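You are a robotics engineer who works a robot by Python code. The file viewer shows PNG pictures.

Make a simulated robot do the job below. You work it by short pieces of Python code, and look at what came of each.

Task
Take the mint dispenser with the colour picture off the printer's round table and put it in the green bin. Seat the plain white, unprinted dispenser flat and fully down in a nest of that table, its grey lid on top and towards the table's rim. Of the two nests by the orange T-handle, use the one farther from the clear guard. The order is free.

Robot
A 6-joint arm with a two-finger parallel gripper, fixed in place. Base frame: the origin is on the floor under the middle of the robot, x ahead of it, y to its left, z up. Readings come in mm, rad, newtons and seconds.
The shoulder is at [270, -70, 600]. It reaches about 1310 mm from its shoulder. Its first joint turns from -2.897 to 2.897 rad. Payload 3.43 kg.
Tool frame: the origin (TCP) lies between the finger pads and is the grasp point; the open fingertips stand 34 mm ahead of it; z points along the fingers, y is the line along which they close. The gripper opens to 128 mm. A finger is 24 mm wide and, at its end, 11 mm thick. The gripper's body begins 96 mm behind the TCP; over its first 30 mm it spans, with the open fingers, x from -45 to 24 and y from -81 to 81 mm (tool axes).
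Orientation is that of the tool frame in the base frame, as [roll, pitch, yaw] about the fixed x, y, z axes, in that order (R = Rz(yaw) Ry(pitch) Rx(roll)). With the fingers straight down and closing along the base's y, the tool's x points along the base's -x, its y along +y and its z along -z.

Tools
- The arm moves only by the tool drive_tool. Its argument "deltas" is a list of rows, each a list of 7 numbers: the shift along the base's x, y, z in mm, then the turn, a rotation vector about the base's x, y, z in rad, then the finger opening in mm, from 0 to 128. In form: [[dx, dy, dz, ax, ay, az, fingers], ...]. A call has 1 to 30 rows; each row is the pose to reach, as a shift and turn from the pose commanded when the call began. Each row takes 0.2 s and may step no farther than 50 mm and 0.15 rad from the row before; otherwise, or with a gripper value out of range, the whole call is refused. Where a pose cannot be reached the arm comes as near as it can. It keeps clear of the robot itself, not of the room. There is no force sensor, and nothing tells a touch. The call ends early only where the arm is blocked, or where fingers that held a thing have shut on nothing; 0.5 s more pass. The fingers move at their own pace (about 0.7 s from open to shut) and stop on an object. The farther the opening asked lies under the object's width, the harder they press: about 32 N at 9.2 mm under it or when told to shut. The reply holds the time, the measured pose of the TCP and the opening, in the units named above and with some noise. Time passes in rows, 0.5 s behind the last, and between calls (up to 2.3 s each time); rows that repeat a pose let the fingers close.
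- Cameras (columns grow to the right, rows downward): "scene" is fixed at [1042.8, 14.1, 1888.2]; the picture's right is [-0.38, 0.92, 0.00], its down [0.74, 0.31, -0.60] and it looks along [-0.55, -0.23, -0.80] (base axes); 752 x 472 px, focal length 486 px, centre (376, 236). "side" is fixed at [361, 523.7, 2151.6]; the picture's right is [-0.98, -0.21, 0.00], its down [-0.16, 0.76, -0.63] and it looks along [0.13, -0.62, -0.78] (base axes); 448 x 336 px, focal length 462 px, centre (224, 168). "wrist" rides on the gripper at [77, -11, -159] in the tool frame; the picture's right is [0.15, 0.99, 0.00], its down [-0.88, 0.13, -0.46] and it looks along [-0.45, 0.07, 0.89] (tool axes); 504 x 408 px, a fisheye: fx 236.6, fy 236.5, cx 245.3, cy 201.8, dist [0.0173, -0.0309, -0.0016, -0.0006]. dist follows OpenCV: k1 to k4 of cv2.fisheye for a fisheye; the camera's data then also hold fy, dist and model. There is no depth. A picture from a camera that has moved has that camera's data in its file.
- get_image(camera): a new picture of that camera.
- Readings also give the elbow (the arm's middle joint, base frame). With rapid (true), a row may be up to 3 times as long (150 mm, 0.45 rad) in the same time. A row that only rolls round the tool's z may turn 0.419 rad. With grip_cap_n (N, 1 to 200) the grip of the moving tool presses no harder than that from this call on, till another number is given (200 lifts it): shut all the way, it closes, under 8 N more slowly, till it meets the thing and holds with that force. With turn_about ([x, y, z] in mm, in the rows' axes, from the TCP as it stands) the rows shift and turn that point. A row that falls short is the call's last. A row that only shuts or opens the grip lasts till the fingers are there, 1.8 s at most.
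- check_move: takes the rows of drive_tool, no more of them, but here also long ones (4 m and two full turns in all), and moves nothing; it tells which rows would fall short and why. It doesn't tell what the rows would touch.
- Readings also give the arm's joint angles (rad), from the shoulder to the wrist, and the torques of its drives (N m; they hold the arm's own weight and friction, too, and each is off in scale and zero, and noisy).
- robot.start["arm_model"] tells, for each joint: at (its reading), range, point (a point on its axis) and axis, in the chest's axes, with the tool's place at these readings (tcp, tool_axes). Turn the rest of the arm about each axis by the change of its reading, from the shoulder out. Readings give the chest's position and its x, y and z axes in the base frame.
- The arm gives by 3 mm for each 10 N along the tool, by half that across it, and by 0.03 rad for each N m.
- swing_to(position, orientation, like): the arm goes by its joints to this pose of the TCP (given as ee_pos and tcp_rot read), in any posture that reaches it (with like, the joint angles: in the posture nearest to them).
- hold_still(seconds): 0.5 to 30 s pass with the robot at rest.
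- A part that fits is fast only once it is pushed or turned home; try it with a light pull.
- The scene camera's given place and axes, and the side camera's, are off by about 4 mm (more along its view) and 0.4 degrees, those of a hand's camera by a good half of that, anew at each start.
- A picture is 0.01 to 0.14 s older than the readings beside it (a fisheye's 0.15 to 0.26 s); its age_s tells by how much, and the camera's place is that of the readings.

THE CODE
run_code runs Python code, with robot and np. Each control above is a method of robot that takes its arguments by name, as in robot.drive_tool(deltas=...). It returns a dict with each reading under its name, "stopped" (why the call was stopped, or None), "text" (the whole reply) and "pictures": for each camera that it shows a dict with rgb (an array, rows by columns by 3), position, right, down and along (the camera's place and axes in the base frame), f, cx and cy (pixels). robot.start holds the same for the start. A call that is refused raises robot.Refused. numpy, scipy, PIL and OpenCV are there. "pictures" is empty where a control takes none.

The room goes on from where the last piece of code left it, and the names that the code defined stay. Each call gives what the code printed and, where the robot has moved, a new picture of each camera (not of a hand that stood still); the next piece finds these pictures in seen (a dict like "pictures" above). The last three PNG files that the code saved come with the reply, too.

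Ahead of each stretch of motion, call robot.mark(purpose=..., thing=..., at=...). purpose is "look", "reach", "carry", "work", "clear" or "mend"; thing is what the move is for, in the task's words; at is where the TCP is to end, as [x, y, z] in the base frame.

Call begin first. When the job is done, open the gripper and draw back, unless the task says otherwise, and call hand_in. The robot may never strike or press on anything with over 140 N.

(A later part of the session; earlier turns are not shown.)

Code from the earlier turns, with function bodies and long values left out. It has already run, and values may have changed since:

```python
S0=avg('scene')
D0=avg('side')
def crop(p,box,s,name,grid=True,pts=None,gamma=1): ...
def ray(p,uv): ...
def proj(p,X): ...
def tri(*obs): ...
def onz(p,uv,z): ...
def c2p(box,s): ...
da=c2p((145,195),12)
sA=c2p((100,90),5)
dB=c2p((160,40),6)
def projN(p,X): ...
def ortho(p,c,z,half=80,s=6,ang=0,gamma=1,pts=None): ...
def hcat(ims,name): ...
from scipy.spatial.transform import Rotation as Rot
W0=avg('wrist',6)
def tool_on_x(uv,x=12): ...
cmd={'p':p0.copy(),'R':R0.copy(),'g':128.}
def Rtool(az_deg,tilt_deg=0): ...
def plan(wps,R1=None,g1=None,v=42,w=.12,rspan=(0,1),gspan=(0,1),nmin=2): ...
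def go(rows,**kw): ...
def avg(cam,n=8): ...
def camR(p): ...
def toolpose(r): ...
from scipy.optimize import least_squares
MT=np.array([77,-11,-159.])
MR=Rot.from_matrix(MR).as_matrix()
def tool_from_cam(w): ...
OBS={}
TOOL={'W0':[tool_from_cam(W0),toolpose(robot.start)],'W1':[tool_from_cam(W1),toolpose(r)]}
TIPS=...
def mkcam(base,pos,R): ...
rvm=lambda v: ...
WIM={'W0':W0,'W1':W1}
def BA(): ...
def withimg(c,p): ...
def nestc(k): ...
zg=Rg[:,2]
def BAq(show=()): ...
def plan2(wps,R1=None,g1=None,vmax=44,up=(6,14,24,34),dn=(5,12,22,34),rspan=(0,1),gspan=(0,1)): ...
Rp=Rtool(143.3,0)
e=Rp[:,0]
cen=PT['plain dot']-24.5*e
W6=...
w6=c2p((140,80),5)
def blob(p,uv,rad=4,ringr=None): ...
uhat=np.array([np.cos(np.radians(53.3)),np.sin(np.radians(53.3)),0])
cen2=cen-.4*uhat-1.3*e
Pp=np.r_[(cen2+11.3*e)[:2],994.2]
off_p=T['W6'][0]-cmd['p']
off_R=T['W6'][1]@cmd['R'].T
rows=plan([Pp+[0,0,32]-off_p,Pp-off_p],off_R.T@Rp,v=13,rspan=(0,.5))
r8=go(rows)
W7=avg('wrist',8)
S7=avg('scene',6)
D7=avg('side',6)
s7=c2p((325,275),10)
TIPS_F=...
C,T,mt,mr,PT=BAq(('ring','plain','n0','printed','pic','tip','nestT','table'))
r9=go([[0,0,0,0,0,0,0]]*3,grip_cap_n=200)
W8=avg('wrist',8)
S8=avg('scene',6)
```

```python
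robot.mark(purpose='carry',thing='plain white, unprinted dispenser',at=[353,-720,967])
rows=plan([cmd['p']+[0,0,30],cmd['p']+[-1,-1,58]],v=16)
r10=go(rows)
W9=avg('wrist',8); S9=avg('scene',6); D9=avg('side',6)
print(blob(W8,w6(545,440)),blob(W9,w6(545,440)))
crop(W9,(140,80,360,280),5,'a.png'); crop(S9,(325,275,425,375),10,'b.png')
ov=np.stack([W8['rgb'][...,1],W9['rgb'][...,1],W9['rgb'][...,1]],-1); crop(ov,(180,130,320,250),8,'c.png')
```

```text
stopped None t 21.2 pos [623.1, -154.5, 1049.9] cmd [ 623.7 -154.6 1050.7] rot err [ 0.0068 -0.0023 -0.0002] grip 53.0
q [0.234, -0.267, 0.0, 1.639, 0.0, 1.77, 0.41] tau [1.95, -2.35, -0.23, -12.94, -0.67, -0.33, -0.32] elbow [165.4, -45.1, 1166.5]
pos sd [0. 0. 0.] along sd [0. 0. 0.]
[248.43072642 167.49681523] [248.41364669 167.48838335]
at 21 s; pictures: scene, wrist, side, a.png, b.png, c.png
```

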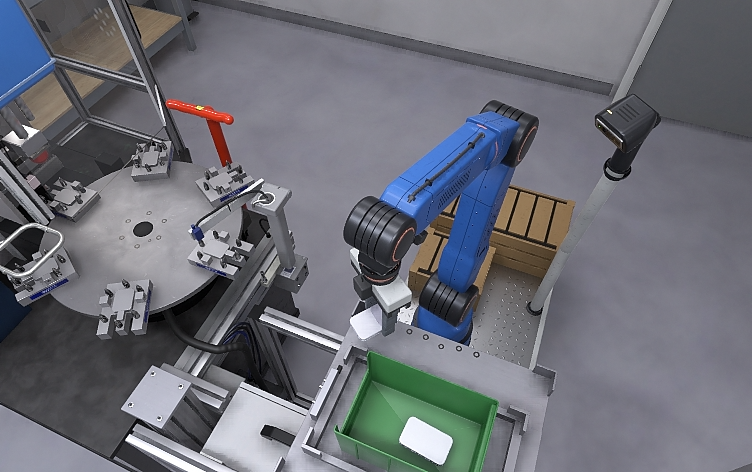

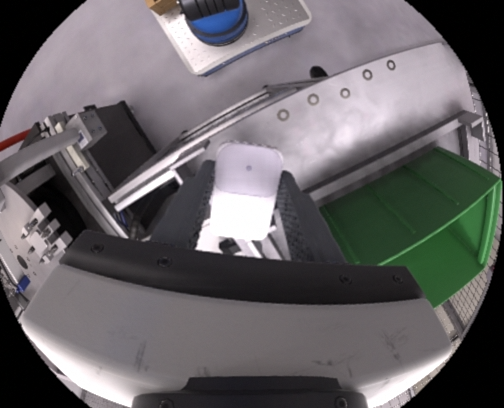

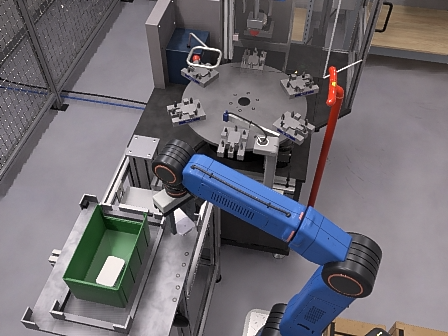

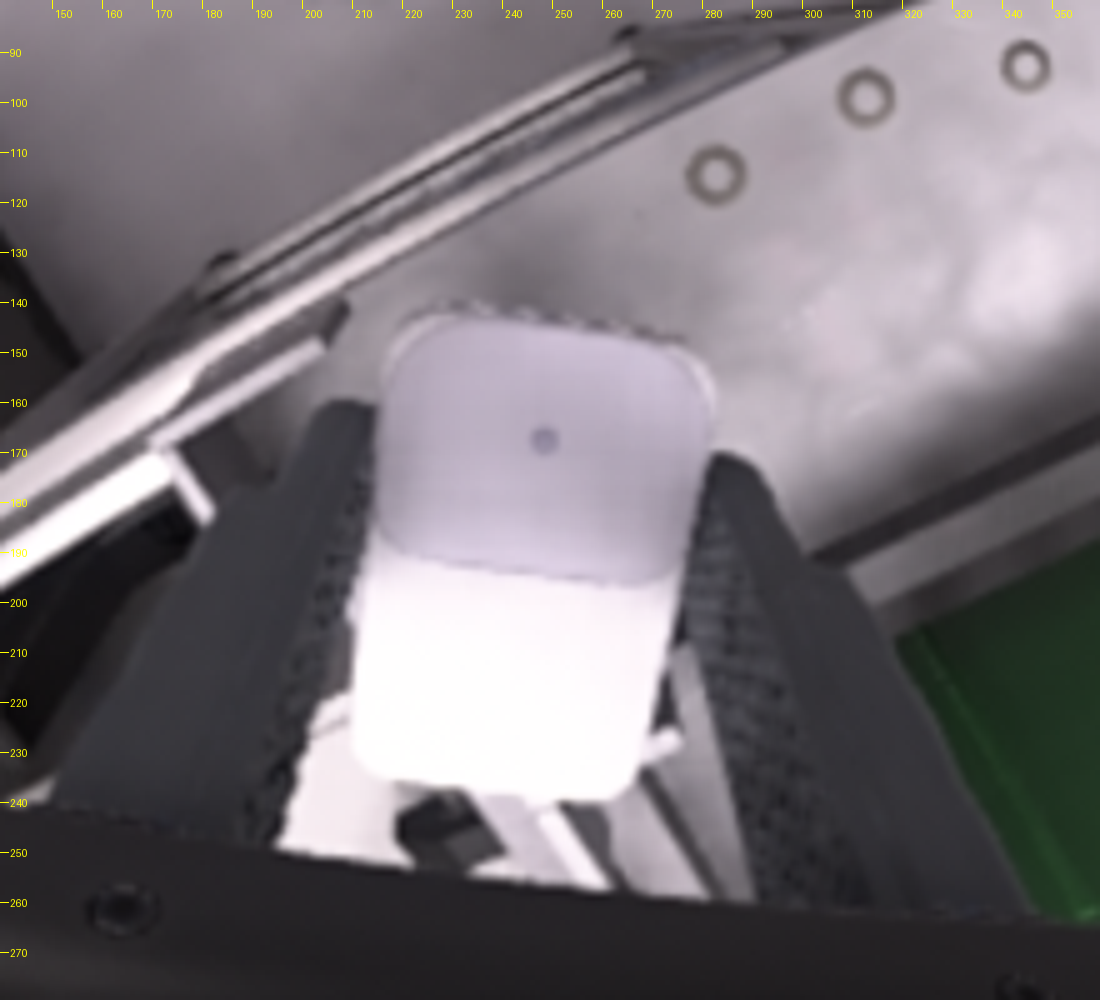

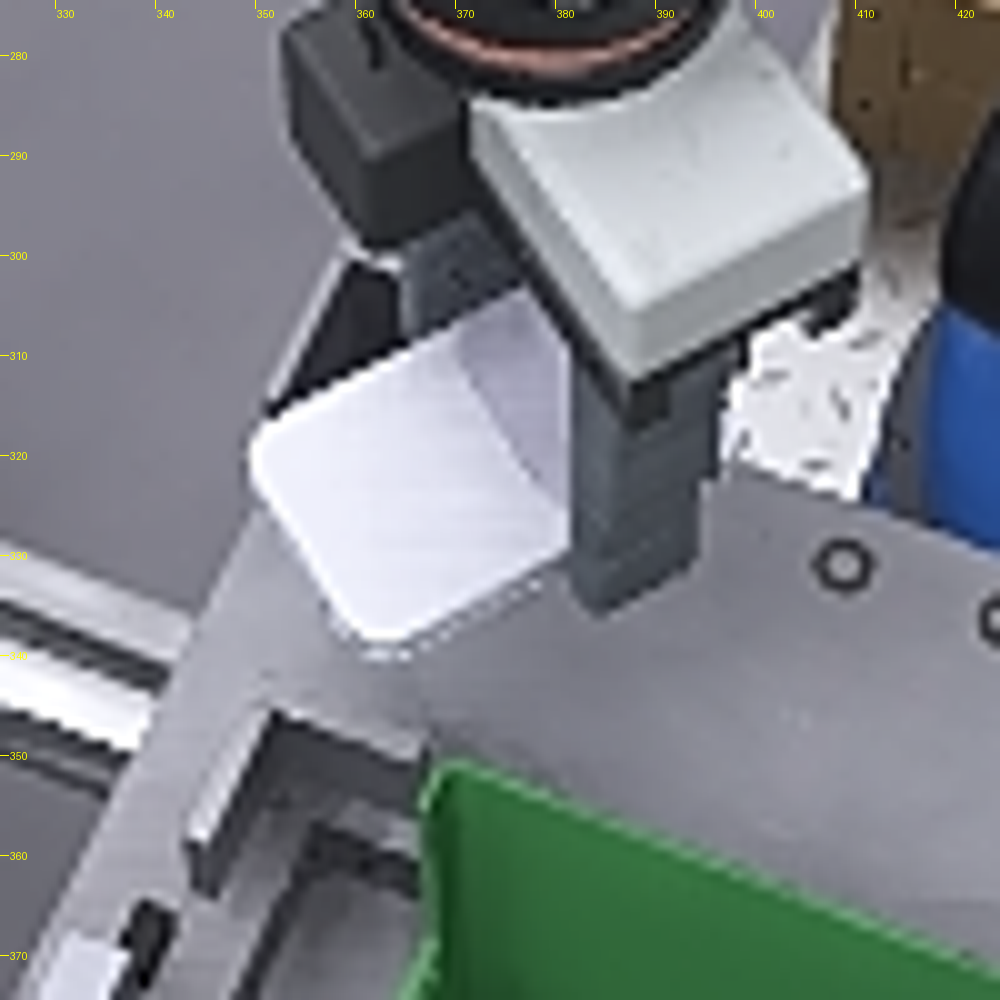

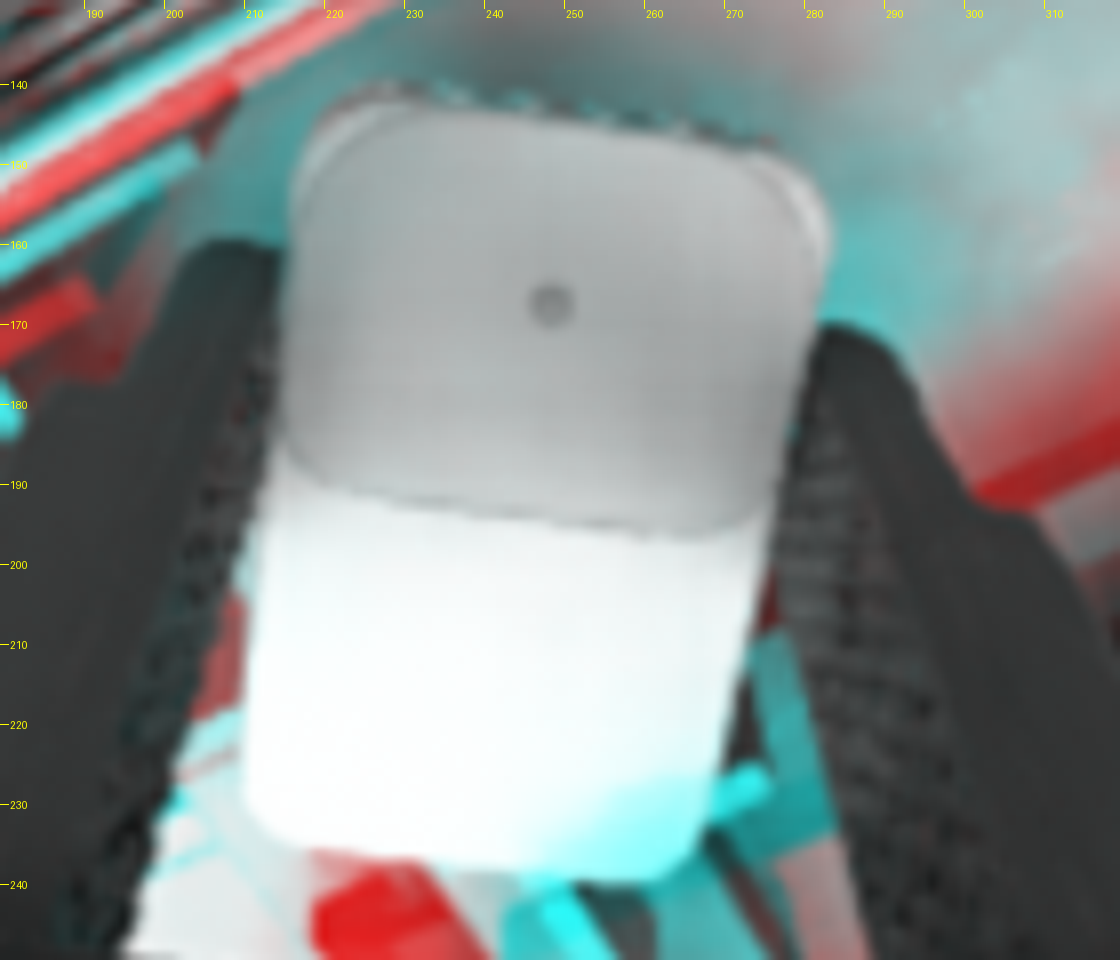

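```python
LAG={'W1':np.array([-2,-2,-1.]),'W2':zg*4,'W6':np.array([0,0,-6.]),'W7':np.array([0,0,-4.5])}
TOOL['W8']=[tool_from_cam(W8),toolpose(r9)]; WIM['W8']=W8
OBS['plain dot']['W8']=blob(W8,w6(545,440))
for k,q in {'ring1':w6(759,206),'ring2':w6(945,111),'ring3':(367,95),'ring4':(393,74),'ring5':(417,64)}.items(): OBS[k]['W8']=blob(W8,q,10 if k in('ring1','ring2') else 8)
for k in [k for k in OBS if k.startswith('pin')]: OBS.pop(k)
def BA():
    wn=list(TOOL); names=list(OBS); n0=19+7*len(wn)
    def cams(x):
        C={}
        for i,(k,b) in enumerate((('S',S0),('D',D0))): C[k]=mkcam(b,b['position']+x[6*i:6*i+3],rvm(x[6*i+3:6*i+6]/1000)@camR(b))
        mt=MT+x[12:15]; mr=rvm(x[15:18]/1000)@MR; T={}
        for i,k in enumerate(wn):
            y=x[19+7*i:26+7*i]; p_=TOOL[k][0][0]+y[:3]; R_=rvm(y[3:6]/1000)@TOOL[k][0][1]; T[k]=(p_,R_)
            C[k]=mkcam(WIM[k],p_+R_@mt-(y[6]+.7)*LAG.get(k,0),R_@mr)
        return C,T,mt,mr
    def res(x,verbose=False):
        C,T,mt,mr=cams(x); o=[x[0:3]/5,x[3:6]/7,x[6:9]/5,x[9:12]/7,x[12:15]/2.5,x[15:18]/4.5,[(x[18]-.7)/.7],x[25:n0:7]/.5]
        for k in wn:
            for p_,R_ in TOOL[k]: o+=[(T[k][0]-p_)/1.2,Rot.from_matrix(T[k][1]@R_.T).as_rotvec()/.0035]
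        for i,k in enumerate(names):
            X=x[n0+3*i:n0+3*i+3]; e=[(proj(C[c],X)-uv)/(.4 if c[0]=='W' else .35) for c,uv in OBS[k].items()]; o+=e
            if verbose: print(k,X.round(1),np.abs(e).max().round(1))
        for k,uv,(tx,sg,w) in TIPS:
            o.append((proj(mkcam(W0,mt,mr),[tx,sg*(w/2+x[18]),34])-uv)/.6)
        for c,k,uv,(tx,sg,w,th) in TIPS_F:
            o.append((proj(C[c],T[k][0]+T[k][1]@[tx,sg*(w/2+x[18]+th),34])-uv)/.6)
            if verbose: print('tip',o[-1].round(1))
        return np.concatenate(o)
    x=np.zeros(n0); C=cams(x)[0]
    x=np.r_[x,np.concatenate([tri(*[(C[c],uv) for c,uv in OBS[k].items()])[0] for k in names])]
    s=least_squares(res,x,loss='soft_l1',f_scale=1.5,max_nfev=25); x=s.x; res(x,True)
    print('cam',x[:19].round(1).tolist()); print('cam lag',dict(zip(wn,(x[25:n0:7]+.7).round(2).tolist())))
    return cams(x)+({k:x[n0+3*i:n0+3*i+3] for i,k in enumerate(names)},)
C,T,mt,mr,PT=BAq(('ring','plain','n0','printed','pic','nestT','table'))
print(T['W8'][0],Rot.from_matrix(T['W8'][1]@Rp.T).as_rotvec())
print('dot in tool',T['W8'][1].T@(PT['plain dot']-T['W8'][0]))
print('guard corner',tri((C['S'],sA(325,178)),(C['D'],dB(985,225))))
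cS9,cD9=withimg(C['S'],S9),withimg(C['D'],D9)
TC=PT['table centre'][:2]; N0=np.array([557.4,-596.5]); N1=TC+rvm([0,0,np.pi/3])[:2,:2]@(N0-TC); print(N1)
hcat([ortho(p,N1,923,75,5,np.radians(60.8)) for p in (cS9,cD9)],'a.png')
hcat([ortho(p,N0,923,75,5,np.radians(.8)) for p in (cS9,cD9)],'b.png')
hcat([ortho(C['W8'],T['W8'][0],z,60,6,np.radians(53.3)) for z in (972,974)],'c.png')
```

```text
printed dot [ 557.5 -571.6  948. ] 0.5
nestT corner inner near [ 431.3 -711.1  922.6] 0.4
nestT corner inner far [ 386.2 -792.3  923. ] 0.4
nestT corner outer near [ 319.6 -647.1  923.6] 0.2
plain dot [ 613.9 -145.2  975.3] 1.1
ring1 [598.9 -97.9 960.8] 0.8
ring2 [597.9 -62.5 960.2] 1.3
ring3 [605.4 -26.7 960.1] 0.6
ring4 [596.2   7.6 960.2] 0.5
ring5 [595.3  43.8 959.9] 0.7
table centre [ 562.3 -834.3  901.4] 0.3
n0 +x out [ 604.  -531.6  924.5] 1.2
n0 +x in [ 582.1 -532.1  924.5] 1.2
n0 -x in [ 532.6 -532.6  924.5] 0.8
n0 -x out [ 509.7 -534.   922.9] 0.5
n0 inner +x [ 606.7 -659.8  925.3] 1.5
pic dot [ 565.5 -622.1  946.2] 0.1
cam [0.3, -4.3, -3.3, -2.1, 8.5, -1.0, -2.2, -0.6, 2.4, -2.8, 1.8, 0.7, -2.9, -0.4, 2.1, 0.7, -3.8, -1.5, 1.2]
cam lag {'W0': 0.7, 'W1': 0.25, 'W2': 0.76, 'W3': 0.7, 'W5': 0.7, 'W6': 0.16, 'W7': 1.17, 'W8': 0.7}
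[ 625.92814505 -153.90812693  994.26568359] [ 0.00099781 -0.00197403 -0.0055438 ]
dot in tool [14.88037571 -0.30542596 18.91624877]
guard corner (array([ 266.9, -962.1,  970. ]), [1.0, 1.0])
[ 353.94591575 -719.64156617]
at 21 s; pictures: a.png, b.png, c.png
```

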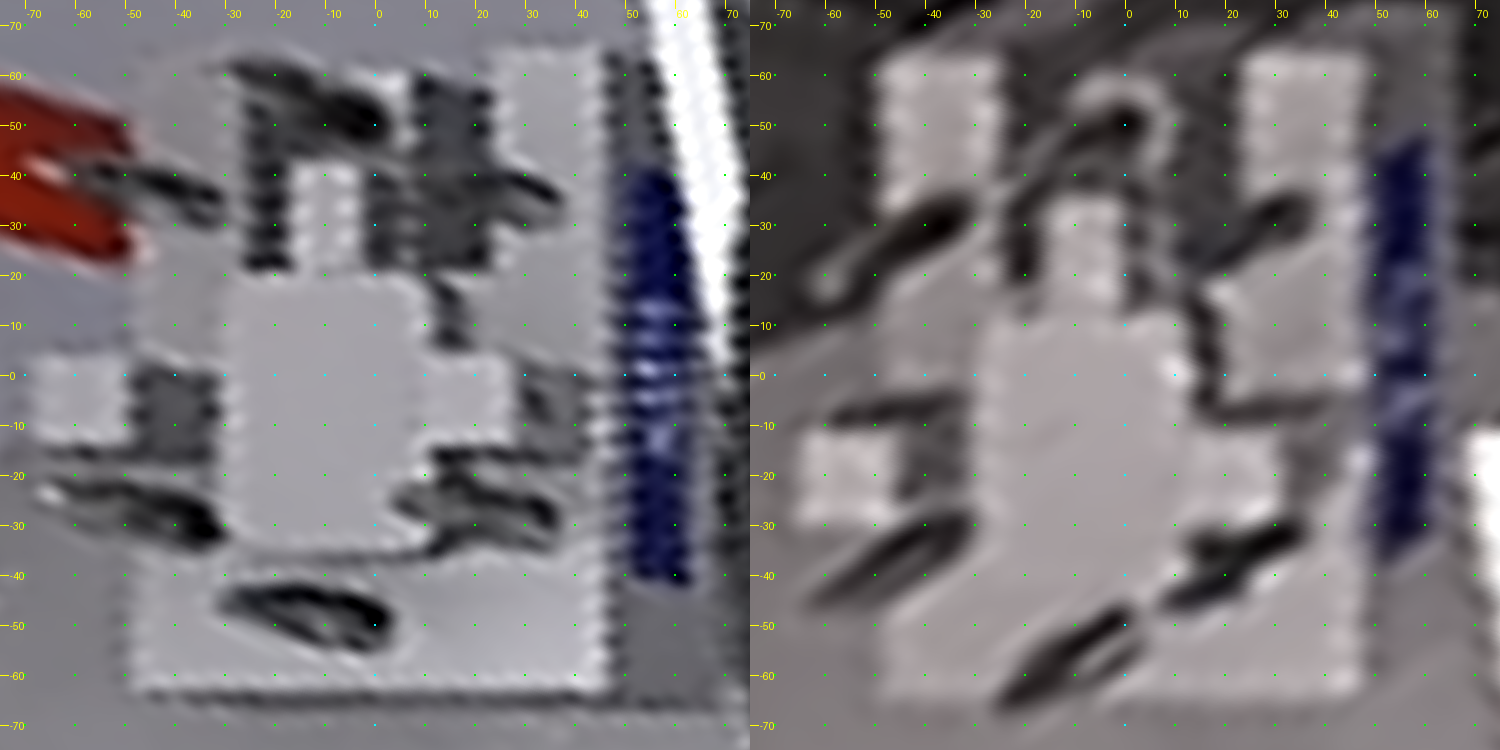

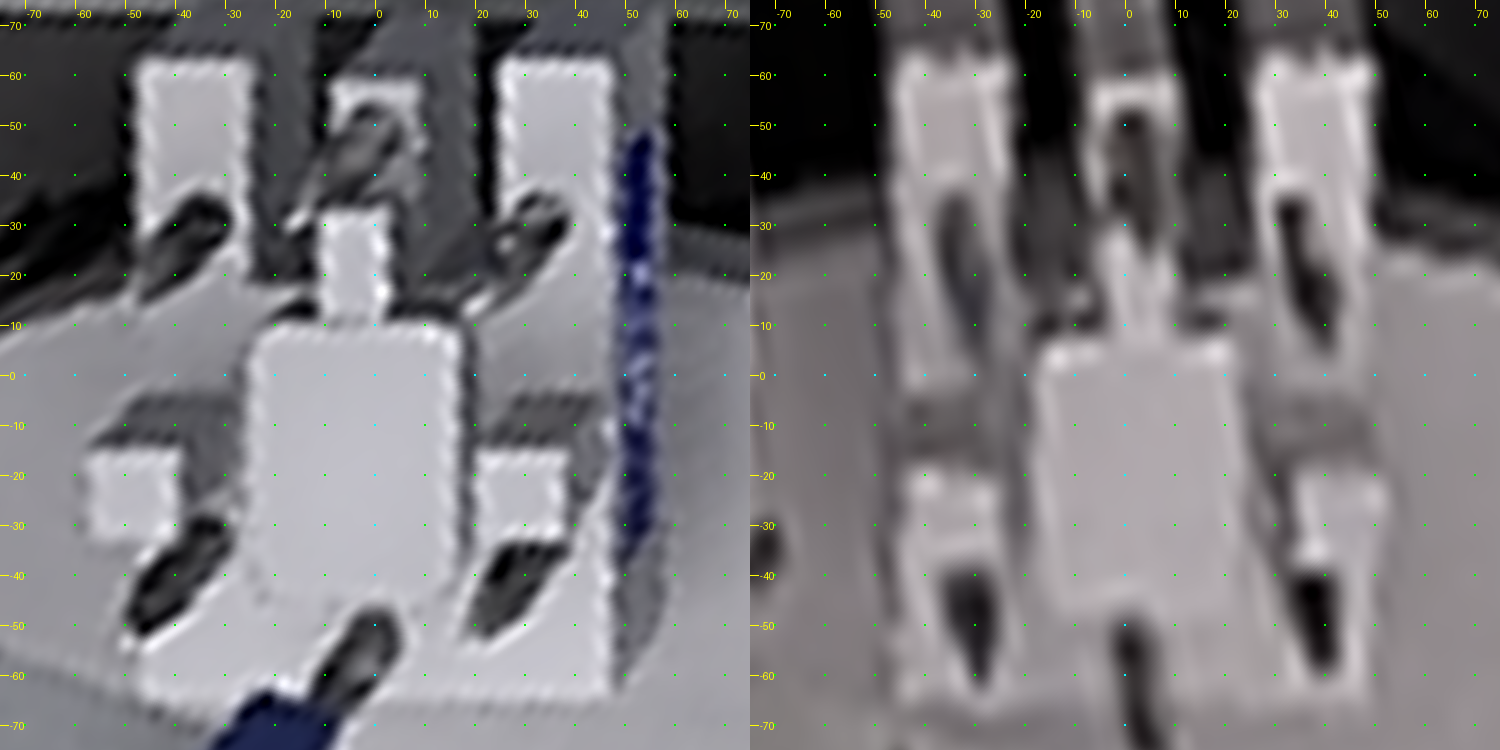

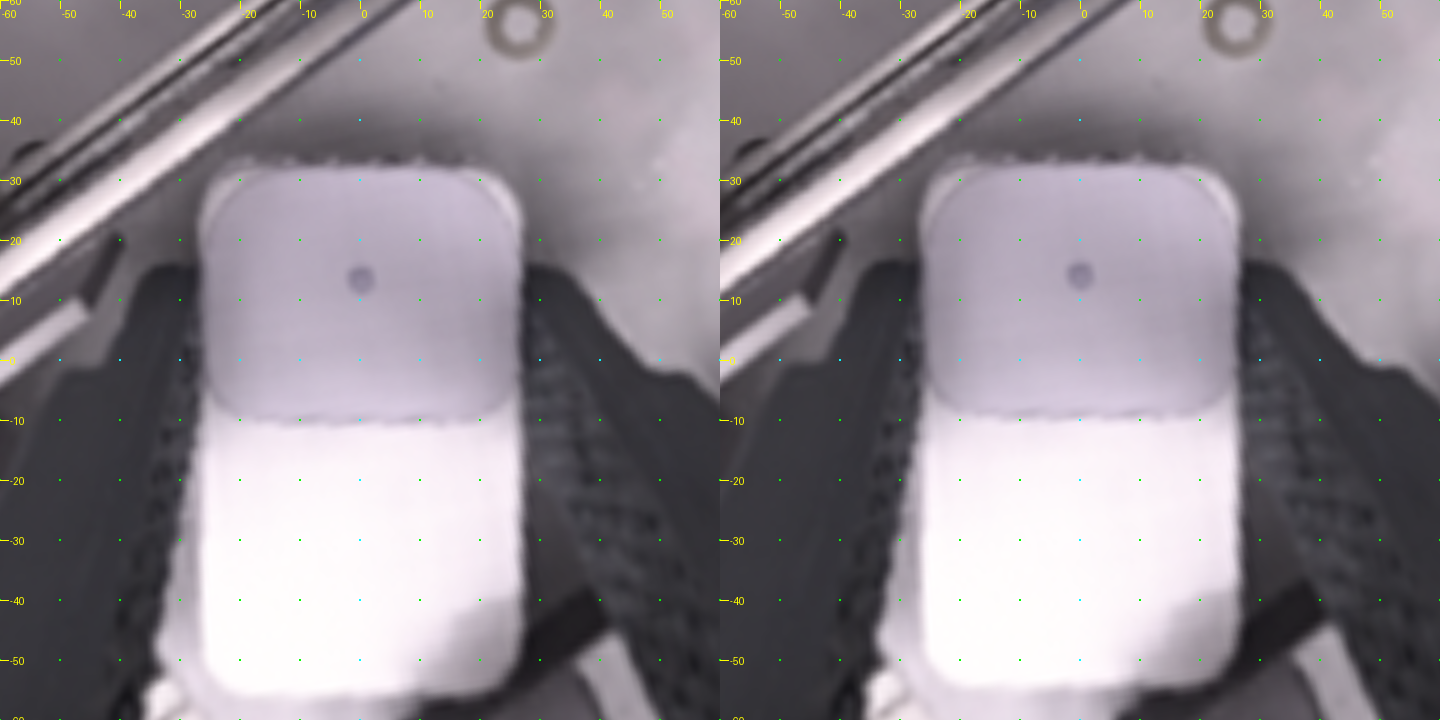

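```python
Rn=Rtool(150.5,0); vn=Rtool(150.8)[:,0]; un=Rtool(150.8)[:,1]
Nc=np.r_[N1,0]-1.0*un+.6*vn
Pn=Nc+11*vn+[0,0,966.5]; print(Pn)
rows=plan2([(590,-225,1095),(500,-405,1130),(400,-605,1122),(350,-702,1075),Pn+[0,0,65],Pn+[0,0,36]],Rn,vmax=40,up=(7,16,26,34),dn=(1,5,11,19,29),rspan=(.05,.8))
print((rows[:,:3]+cmd['p']).round(0)); ck=robot.check_move(deltas=rows.tolist())['text']; print(ck)
if ck.startswith('every'):
    robot.mark(purpose='carry',thing='plain white, unprinted dispenser',at=Pn.round().tolist())
    r11=go(rows)
    W10=avg('wrist',10); S10=avg('scene',8); D10=avg('side',8)
    print(blob(W10,w6(545,440)),tool_from_cam(W10)[0])
    crop(W10,(160,90,340,270),6,'a.png'); crop(S10,(175,120,275,220),10,'b.png'); crop(D10,(255,75,335,155),12,'c.png')
```

```text
[ 343.33215999 -714.8553162   966.5       ]
rows 24 max step 38.3 0.009
[[ 621. -160. 1055.]
 [ 616. -171. 1063.]
 [ 607. -190. 1077.]
 [ 594. -216. 1092.]
 [ 578. -249. 1103.]
 [ 562. -282. 1112.]
 [ 545. -315. 1120.]
 [ 528. -349. 1126.]
 [ 511. -383. 1129.]
 [ 494. -417. 1130.]
 [ 477. -452. 1130.]
 [ 460. -486. 1129.]
 [ 443. -520. 1127.]
 [ 426. -554. 1126.]
 [ 408. -589. 1123.]
 [ 391. -622. 1119.]
 [ 374. -655. 1109.]
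 [ 359. -685. 1092.]
 [ 347. -708. 1063.]
 [ 343. -715. 1037.]
 [ 343. -715. 1019.]
 [ 343. -715. 1008.]
 [ 343. -715. 1003.]
 [ 343. -715. 1003.]]
every row is in reach
stopped None t 26.2 pos [343.5, -715.4, 1003.3] cmd [ 343.3 -714.9 1002.5] rot err [ 0.0032  0.0005 -0.0017] grip 53.0
q [1.459, 0.223, 0.0, 1.215, 0.002, 1.705, -0.942] tau [1.37, -27.35, -0.18, -13.07, -0.71, -0.43, -0.31] elbow [289.7, -236.6, 1148.0]
pos sd [0. 0. 0.] along sd [0. 0. 0.]
[248.35171504 167.68946623] [ 345.11208479 -716.11555433 1003.6881134 ]
at 26 s; pictures: scene, wrist, side, a.png, b.png, c.png
```

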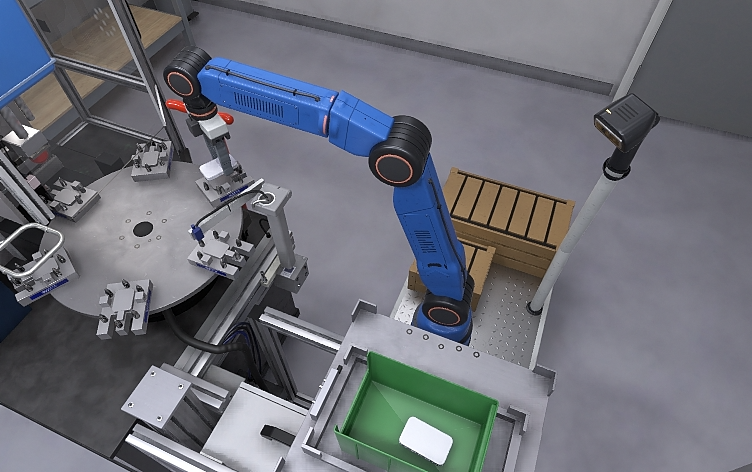

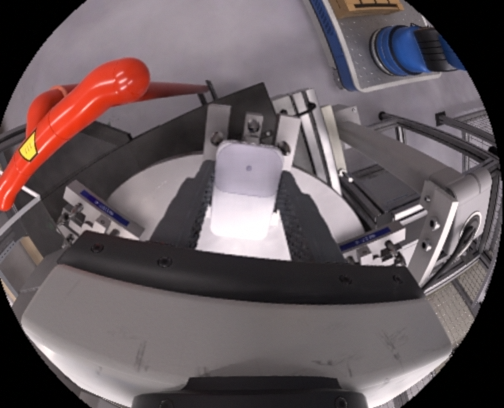

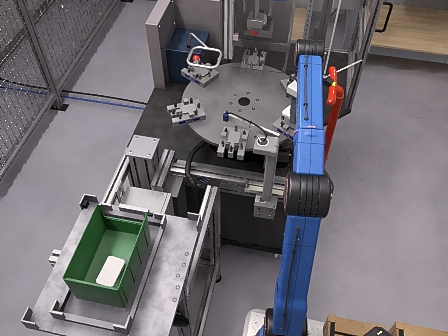

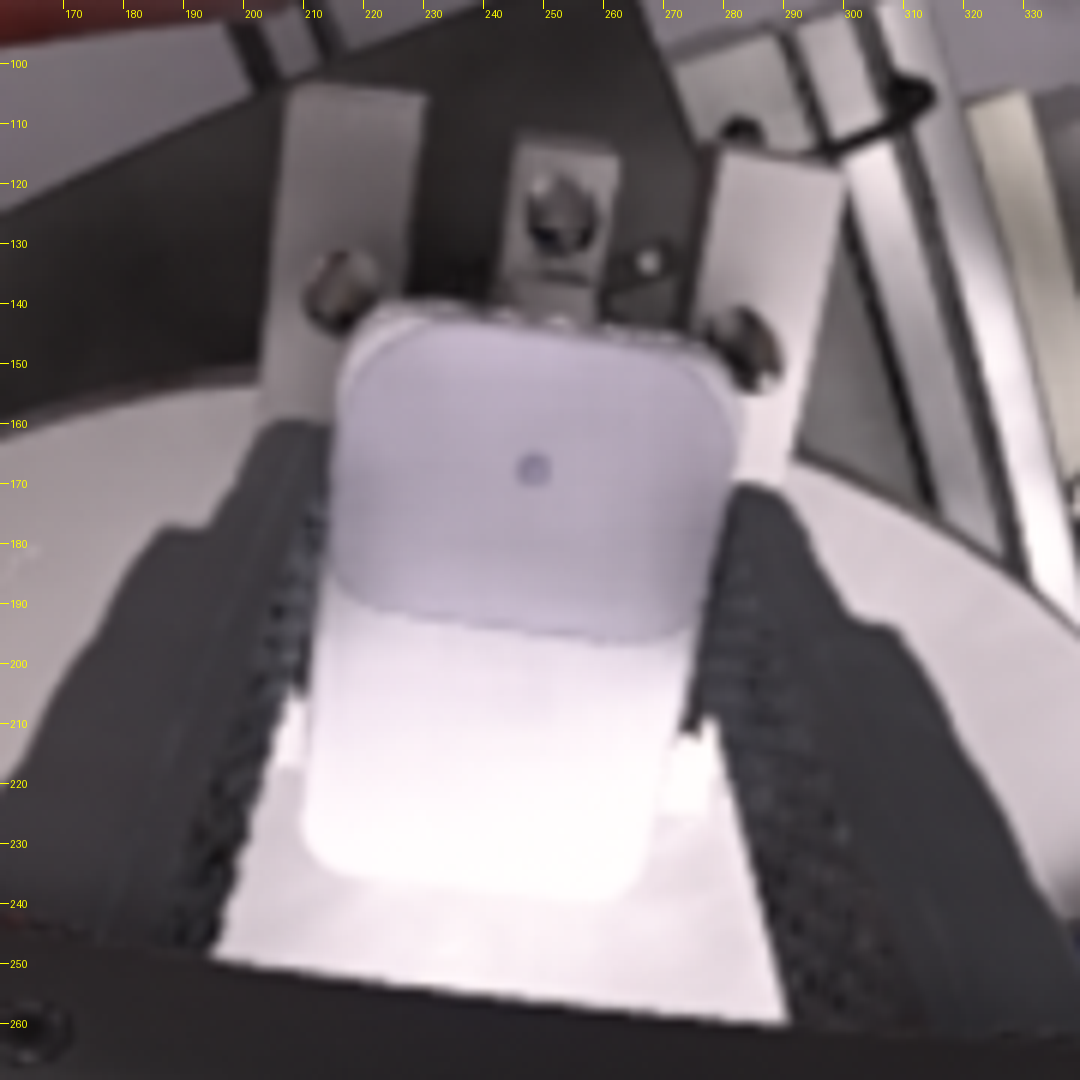

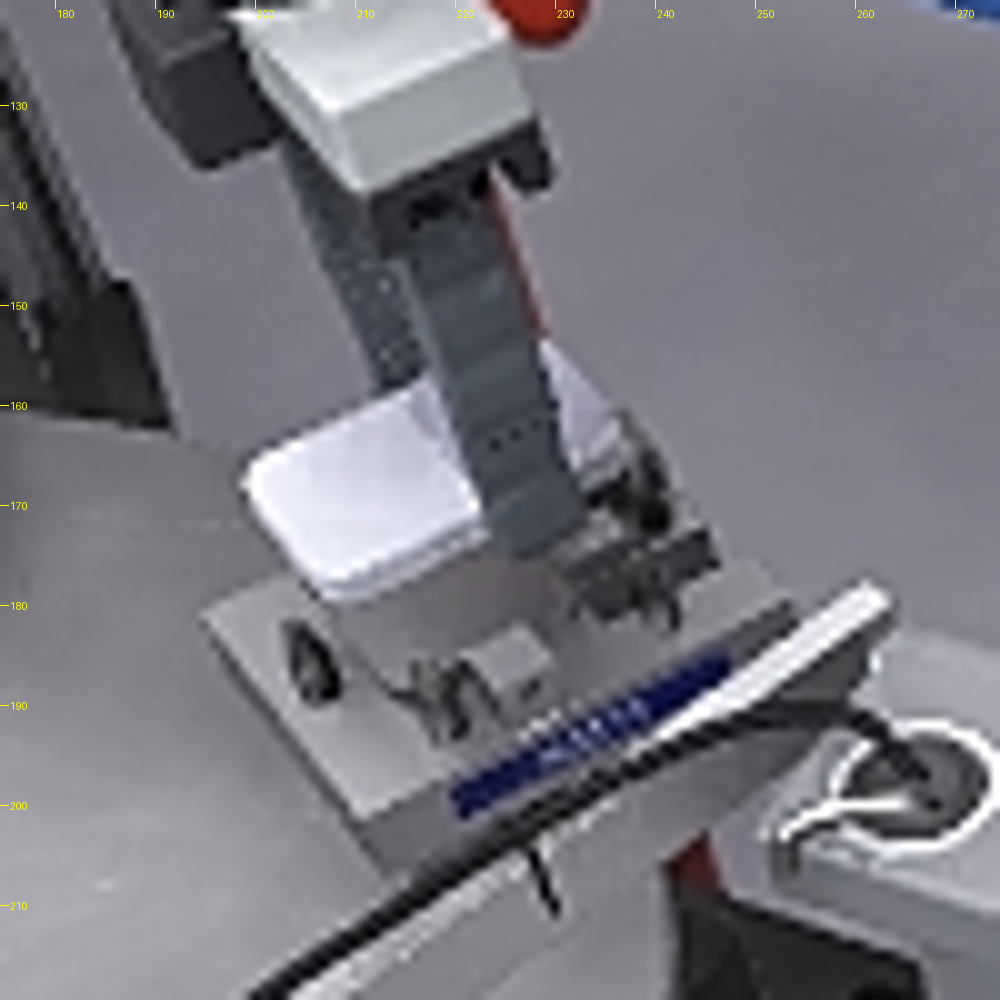

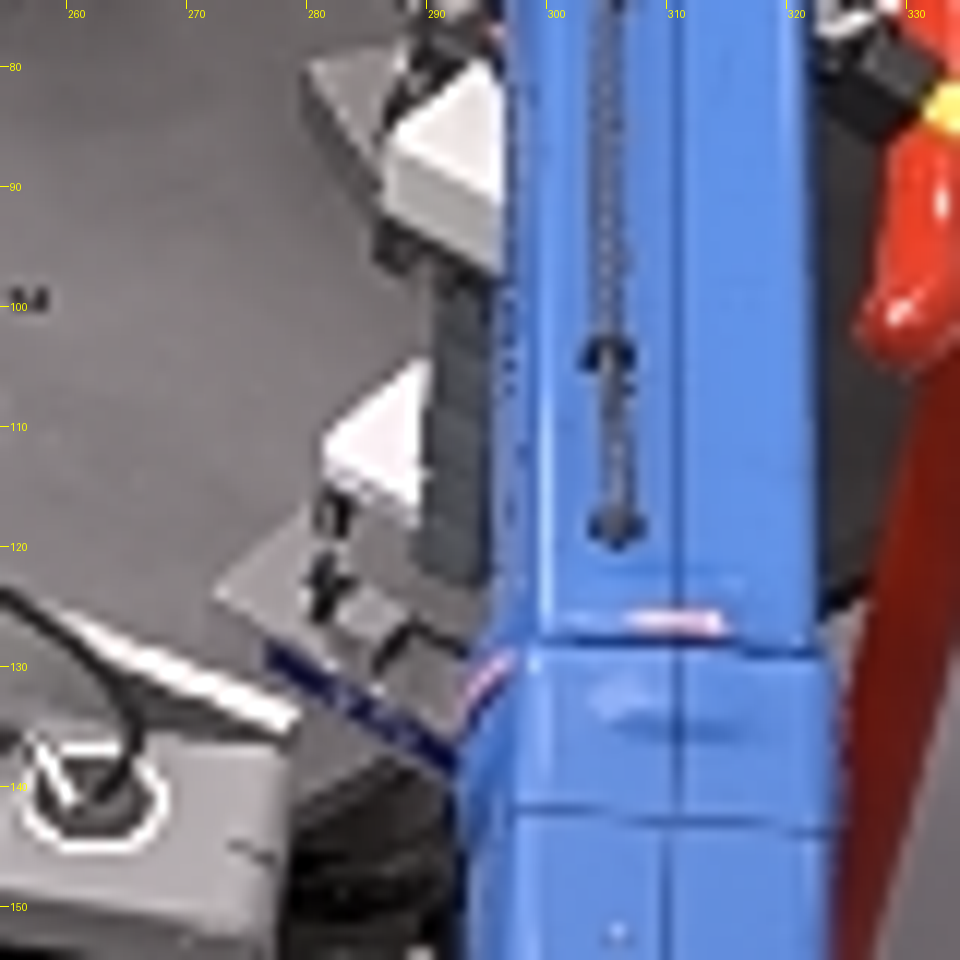

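```python
def fused(W,r):
    (a,Ra),(b,Rb)=tool_from_cam(W),toolpose(r)
    return (a+b)/2,Rot.from_matrix([Ra,Rb]).mean().as_matrix()
pt,Rt=fused(W10,r11); c10=mkcam(W10,pt+Rt@mt,Rt@mr)
print(pt,Rot.from_matrix(Rt@Rn.T).as_rotvec())
w10=c2p((160,90),6)
def nf(X): d=X-Nc; return np.array([d@un,d@vn]).round(1)
for z in (922,923.5,925):
    print(z,[nf(onz(c10,w10(*q),z)) for q in [(290,82),(429,93),(722,150),(849,173),(516,146),(620,158),(702,820)]])
print('dispenser centre',nf(pt+Rt@[-11,0,34]))
hcat([ortho(c10,Nc,923.5,70,5,np.radians(60.8),gamma=.7),ortho(c10,Nc,pt[2]-20.5,70,5,np.radians(60.8),gamma=1.5)],'a.png')
hcat([ortho(C['W3'],N0,923.5,70,5,np.radians(.8),gamma=.7),ortho(C['W3'],N0,946.5,70,5,np.radians(.8))],'b.png')
```

```text
[ 344.30604239 -715.75777716 1003.4940567 ] [ 0.00361223 -0.00045843 -0.00159323]
922 [array([-45.8,  65.3]), array([-22.8,  66.1]), array([26.4, 63.9]), array([48.5, 64. ]), array([-7.5, 59.1]), array([ 9.8, 59.7]), array([ 48.3, -65.3])]
923.5 [array([-45.6,  65.4]), array([-22.7,  66.2]), array([26.2, 64. ]), array([48.1, 64.1]), array([-7.5, 59.3]), array([ 9.7, 59.8]), array([ 47.9, -64.3])]
925 [array([-45.4,  65.6]), array([-22.7,  66.3]), array([25.9, 64.1]), array([47.7, 64.3]), array([-7.5, 59.4]), array([ 9.6, 60. ]), array([ 47.5, -63.4])]
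dispenser centre [-0.3 -1.2]
at 26 s; pictures: a.png, b.png
```

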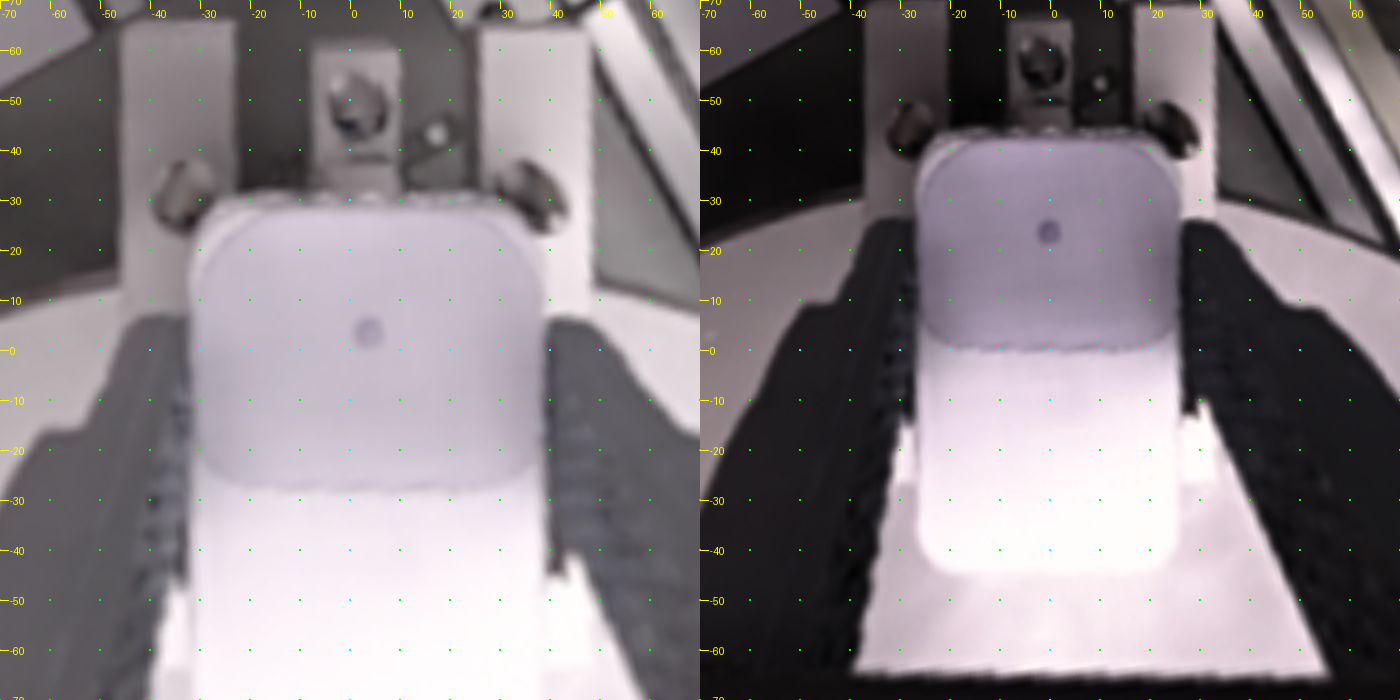

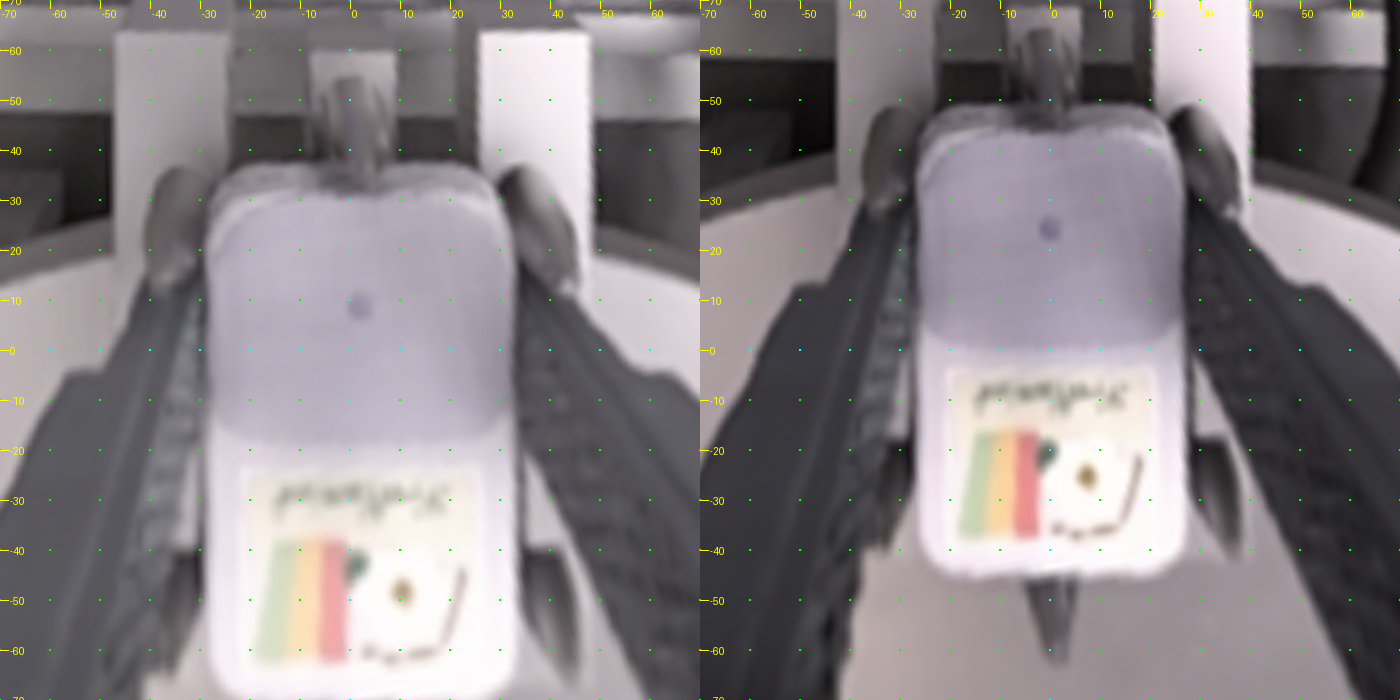

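```python
d=1.4*un+1.7*vn
R1=rvm([-.002,-.001,-.006])@cmd['R']
rows=plan2([cmd['p']+d+[0,0,-10],cmd['p']+d+[0,0,-19]],R1,vmax=7,up=(4,7),dn=(.6,2.4,5),rspan=(0,.55))
r12=go(rows)
W11=avg('wrist',10); S11=avg('scene',8)
print(blob(W11,w6(545,440)))
pt,Rt=fused(W11,r12); c11=mkcam(W11,pt+Rt@mt,Rt@mr); print(pt,Rot.from_matrix(Rt@Rn.T).as_rotvec())
crop(W11,(160,90,340,270),6,'a.png'); crop(S11,(175,120,275,220),10,'b.png')
hcat([ortho(c11,Nc,923.5,70,5,np.radians(60.8),gamma=.7),ortho(c11,Nc,pt[2]-20.5,70,5,np.radians(60.8),gamma=1.5)],'c.png')
```

```text
rows 6 max step 5.2 0.003
stopped None t 27.5 pos [342.8, -714.4, 983.9] cmd [ 342.5 -712.8  983.5] rot err [0.0052 0.0014 0.0043] grip 53.0
q [1.461, 0.211, 0.0, 1.271, 0.002, 1.662, -0.944] tau [1.31, -27.87, -0.39, -13.28, -0.71, -0.4, -0.3] elbow [287.6, -233.8, 1150.7]
pos sd [0. 0. 0.] along sd [0. 0. 0.]
[248.34961852 167.6784936 ]
[ 343.7832599  -714.57599184  984.39660393] [ 0.00377652  0.00013461 -0.00082707]
at 28 s; pictures: scene, wrist, side, a.png, b.png, c.png
```

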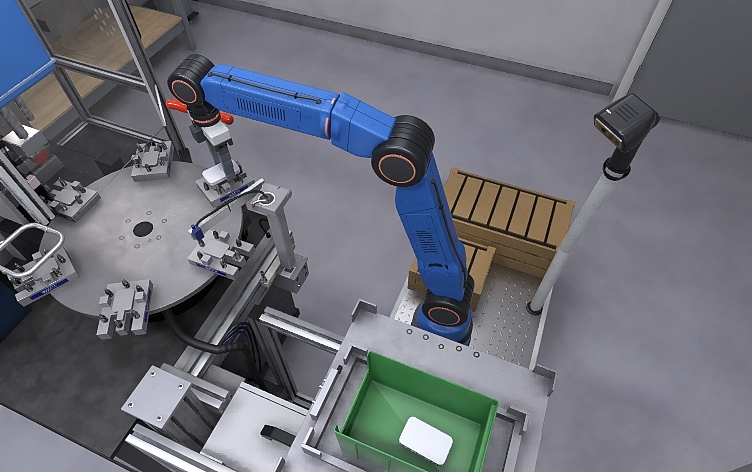

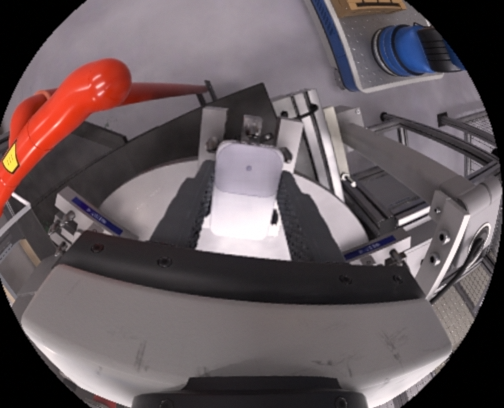

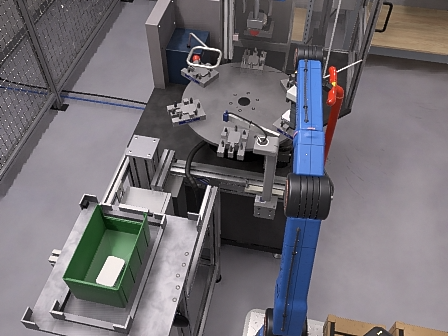

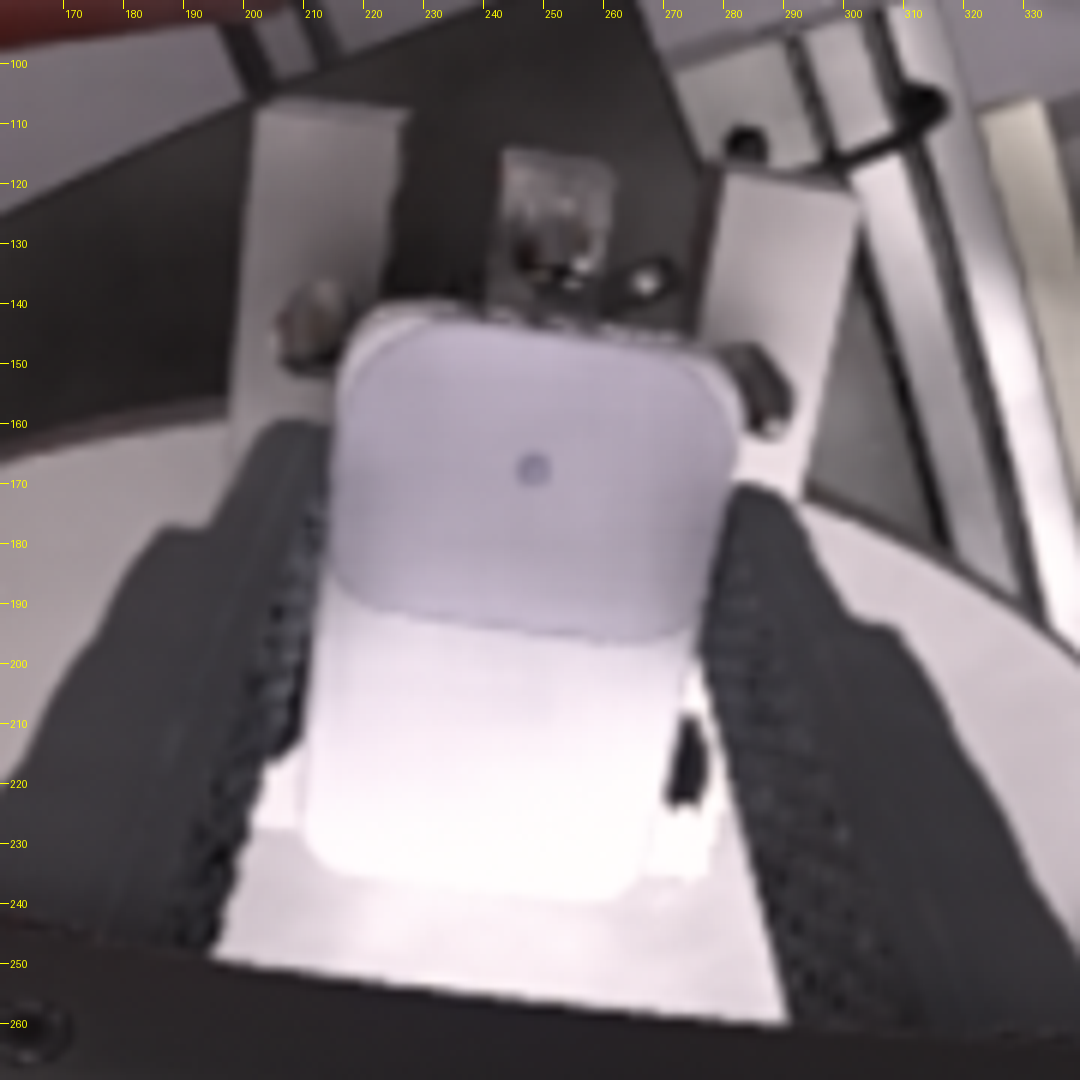

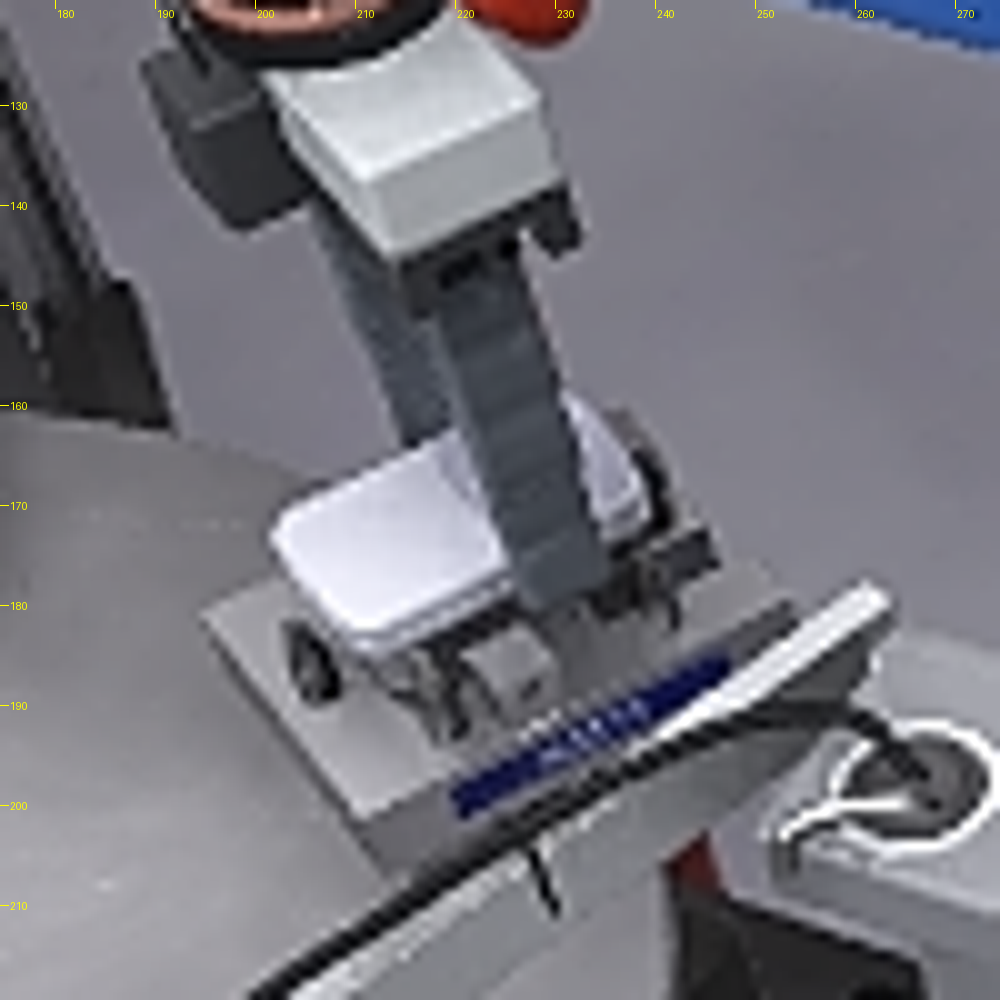

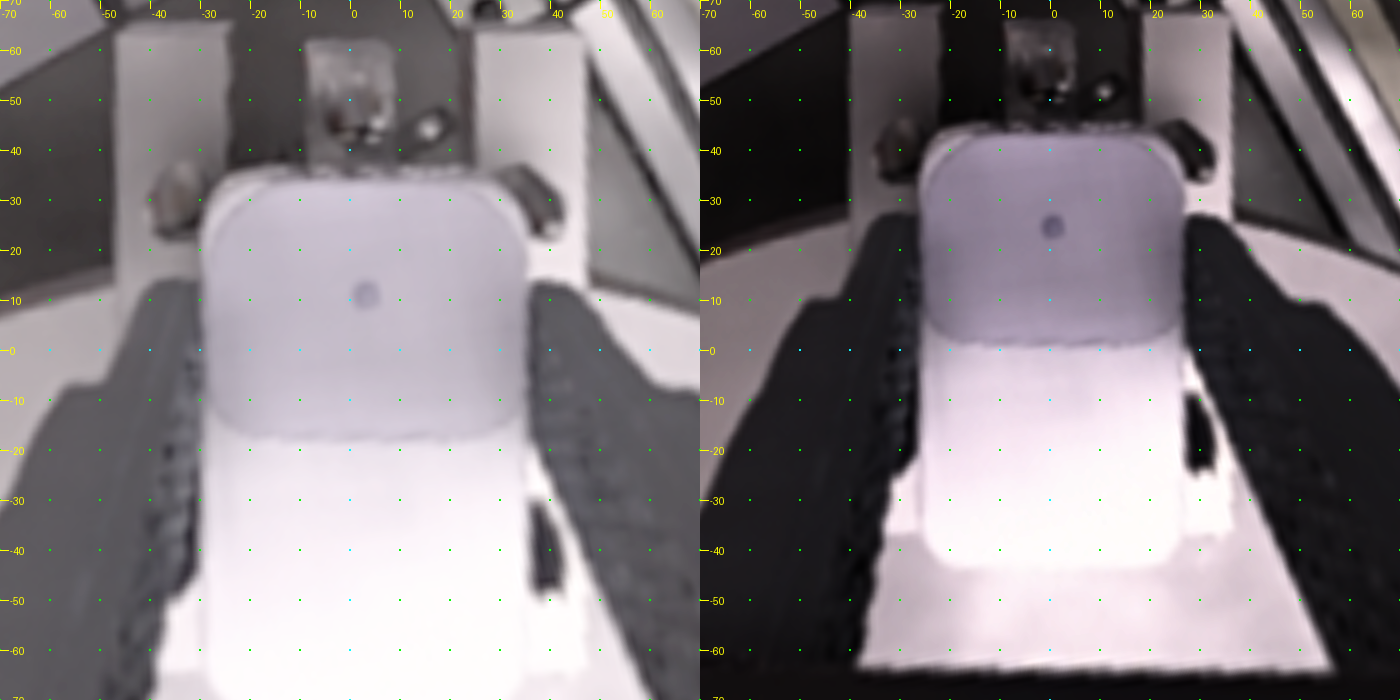

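```python
rows=[[0,0,-z,0,0,0,0] for z in (3,7,11,14.5,17,18.5,19)]
r13=go(rows)
W12=avg('wrist',10); S12=avg('scene',8)
print(blob(W12,w6(545,440)))
pt,Rt=fused(W12,r13); c12=mkcam(W12,pt+Rt@mt,Rt@mr); print(pt,Rot.from_matrix(Rt@Rn.T).as_rotvec())
crop(W12,(160,90,340,270),6,'a.png'); crop(S12,(175,120,275,220),10,'b.png')
hcat([ortho(c12,Nc,923.5,70,5,np.radians(60.8),gamma=.7),ortho(c12,Nc,pt[2]-20.5,70,5,np.radians(60.8),gamma=1.5)],'c.png')
```

```text
stopped None t 29.2 pos [342.3, -712.3, 967.0] cmd [ 342.5 -712.8  964.5] rot err [ 0.0005 -0.0004  0.0063] grip 53.0
q [1.461, 0.204, 0.0, 1.316, 0.002, 1.62, -0.944] tau [0.2, -24.34, -0.41, -10.49, -0.25, -0.33, -0.37] elbow [287.9, -228.0, 1151.7]
pos sd [0. 0. 0.] along sd [0. 0. 0.]
[248.36240783 167.67013259]
[ 343.57094574 -713.14013644  967.1777148 ] [-0.00140128 -0.00154001 -0.00076105]
at 29 s; pictures: scene, wrist, side, a.png, b.png, c.png
```

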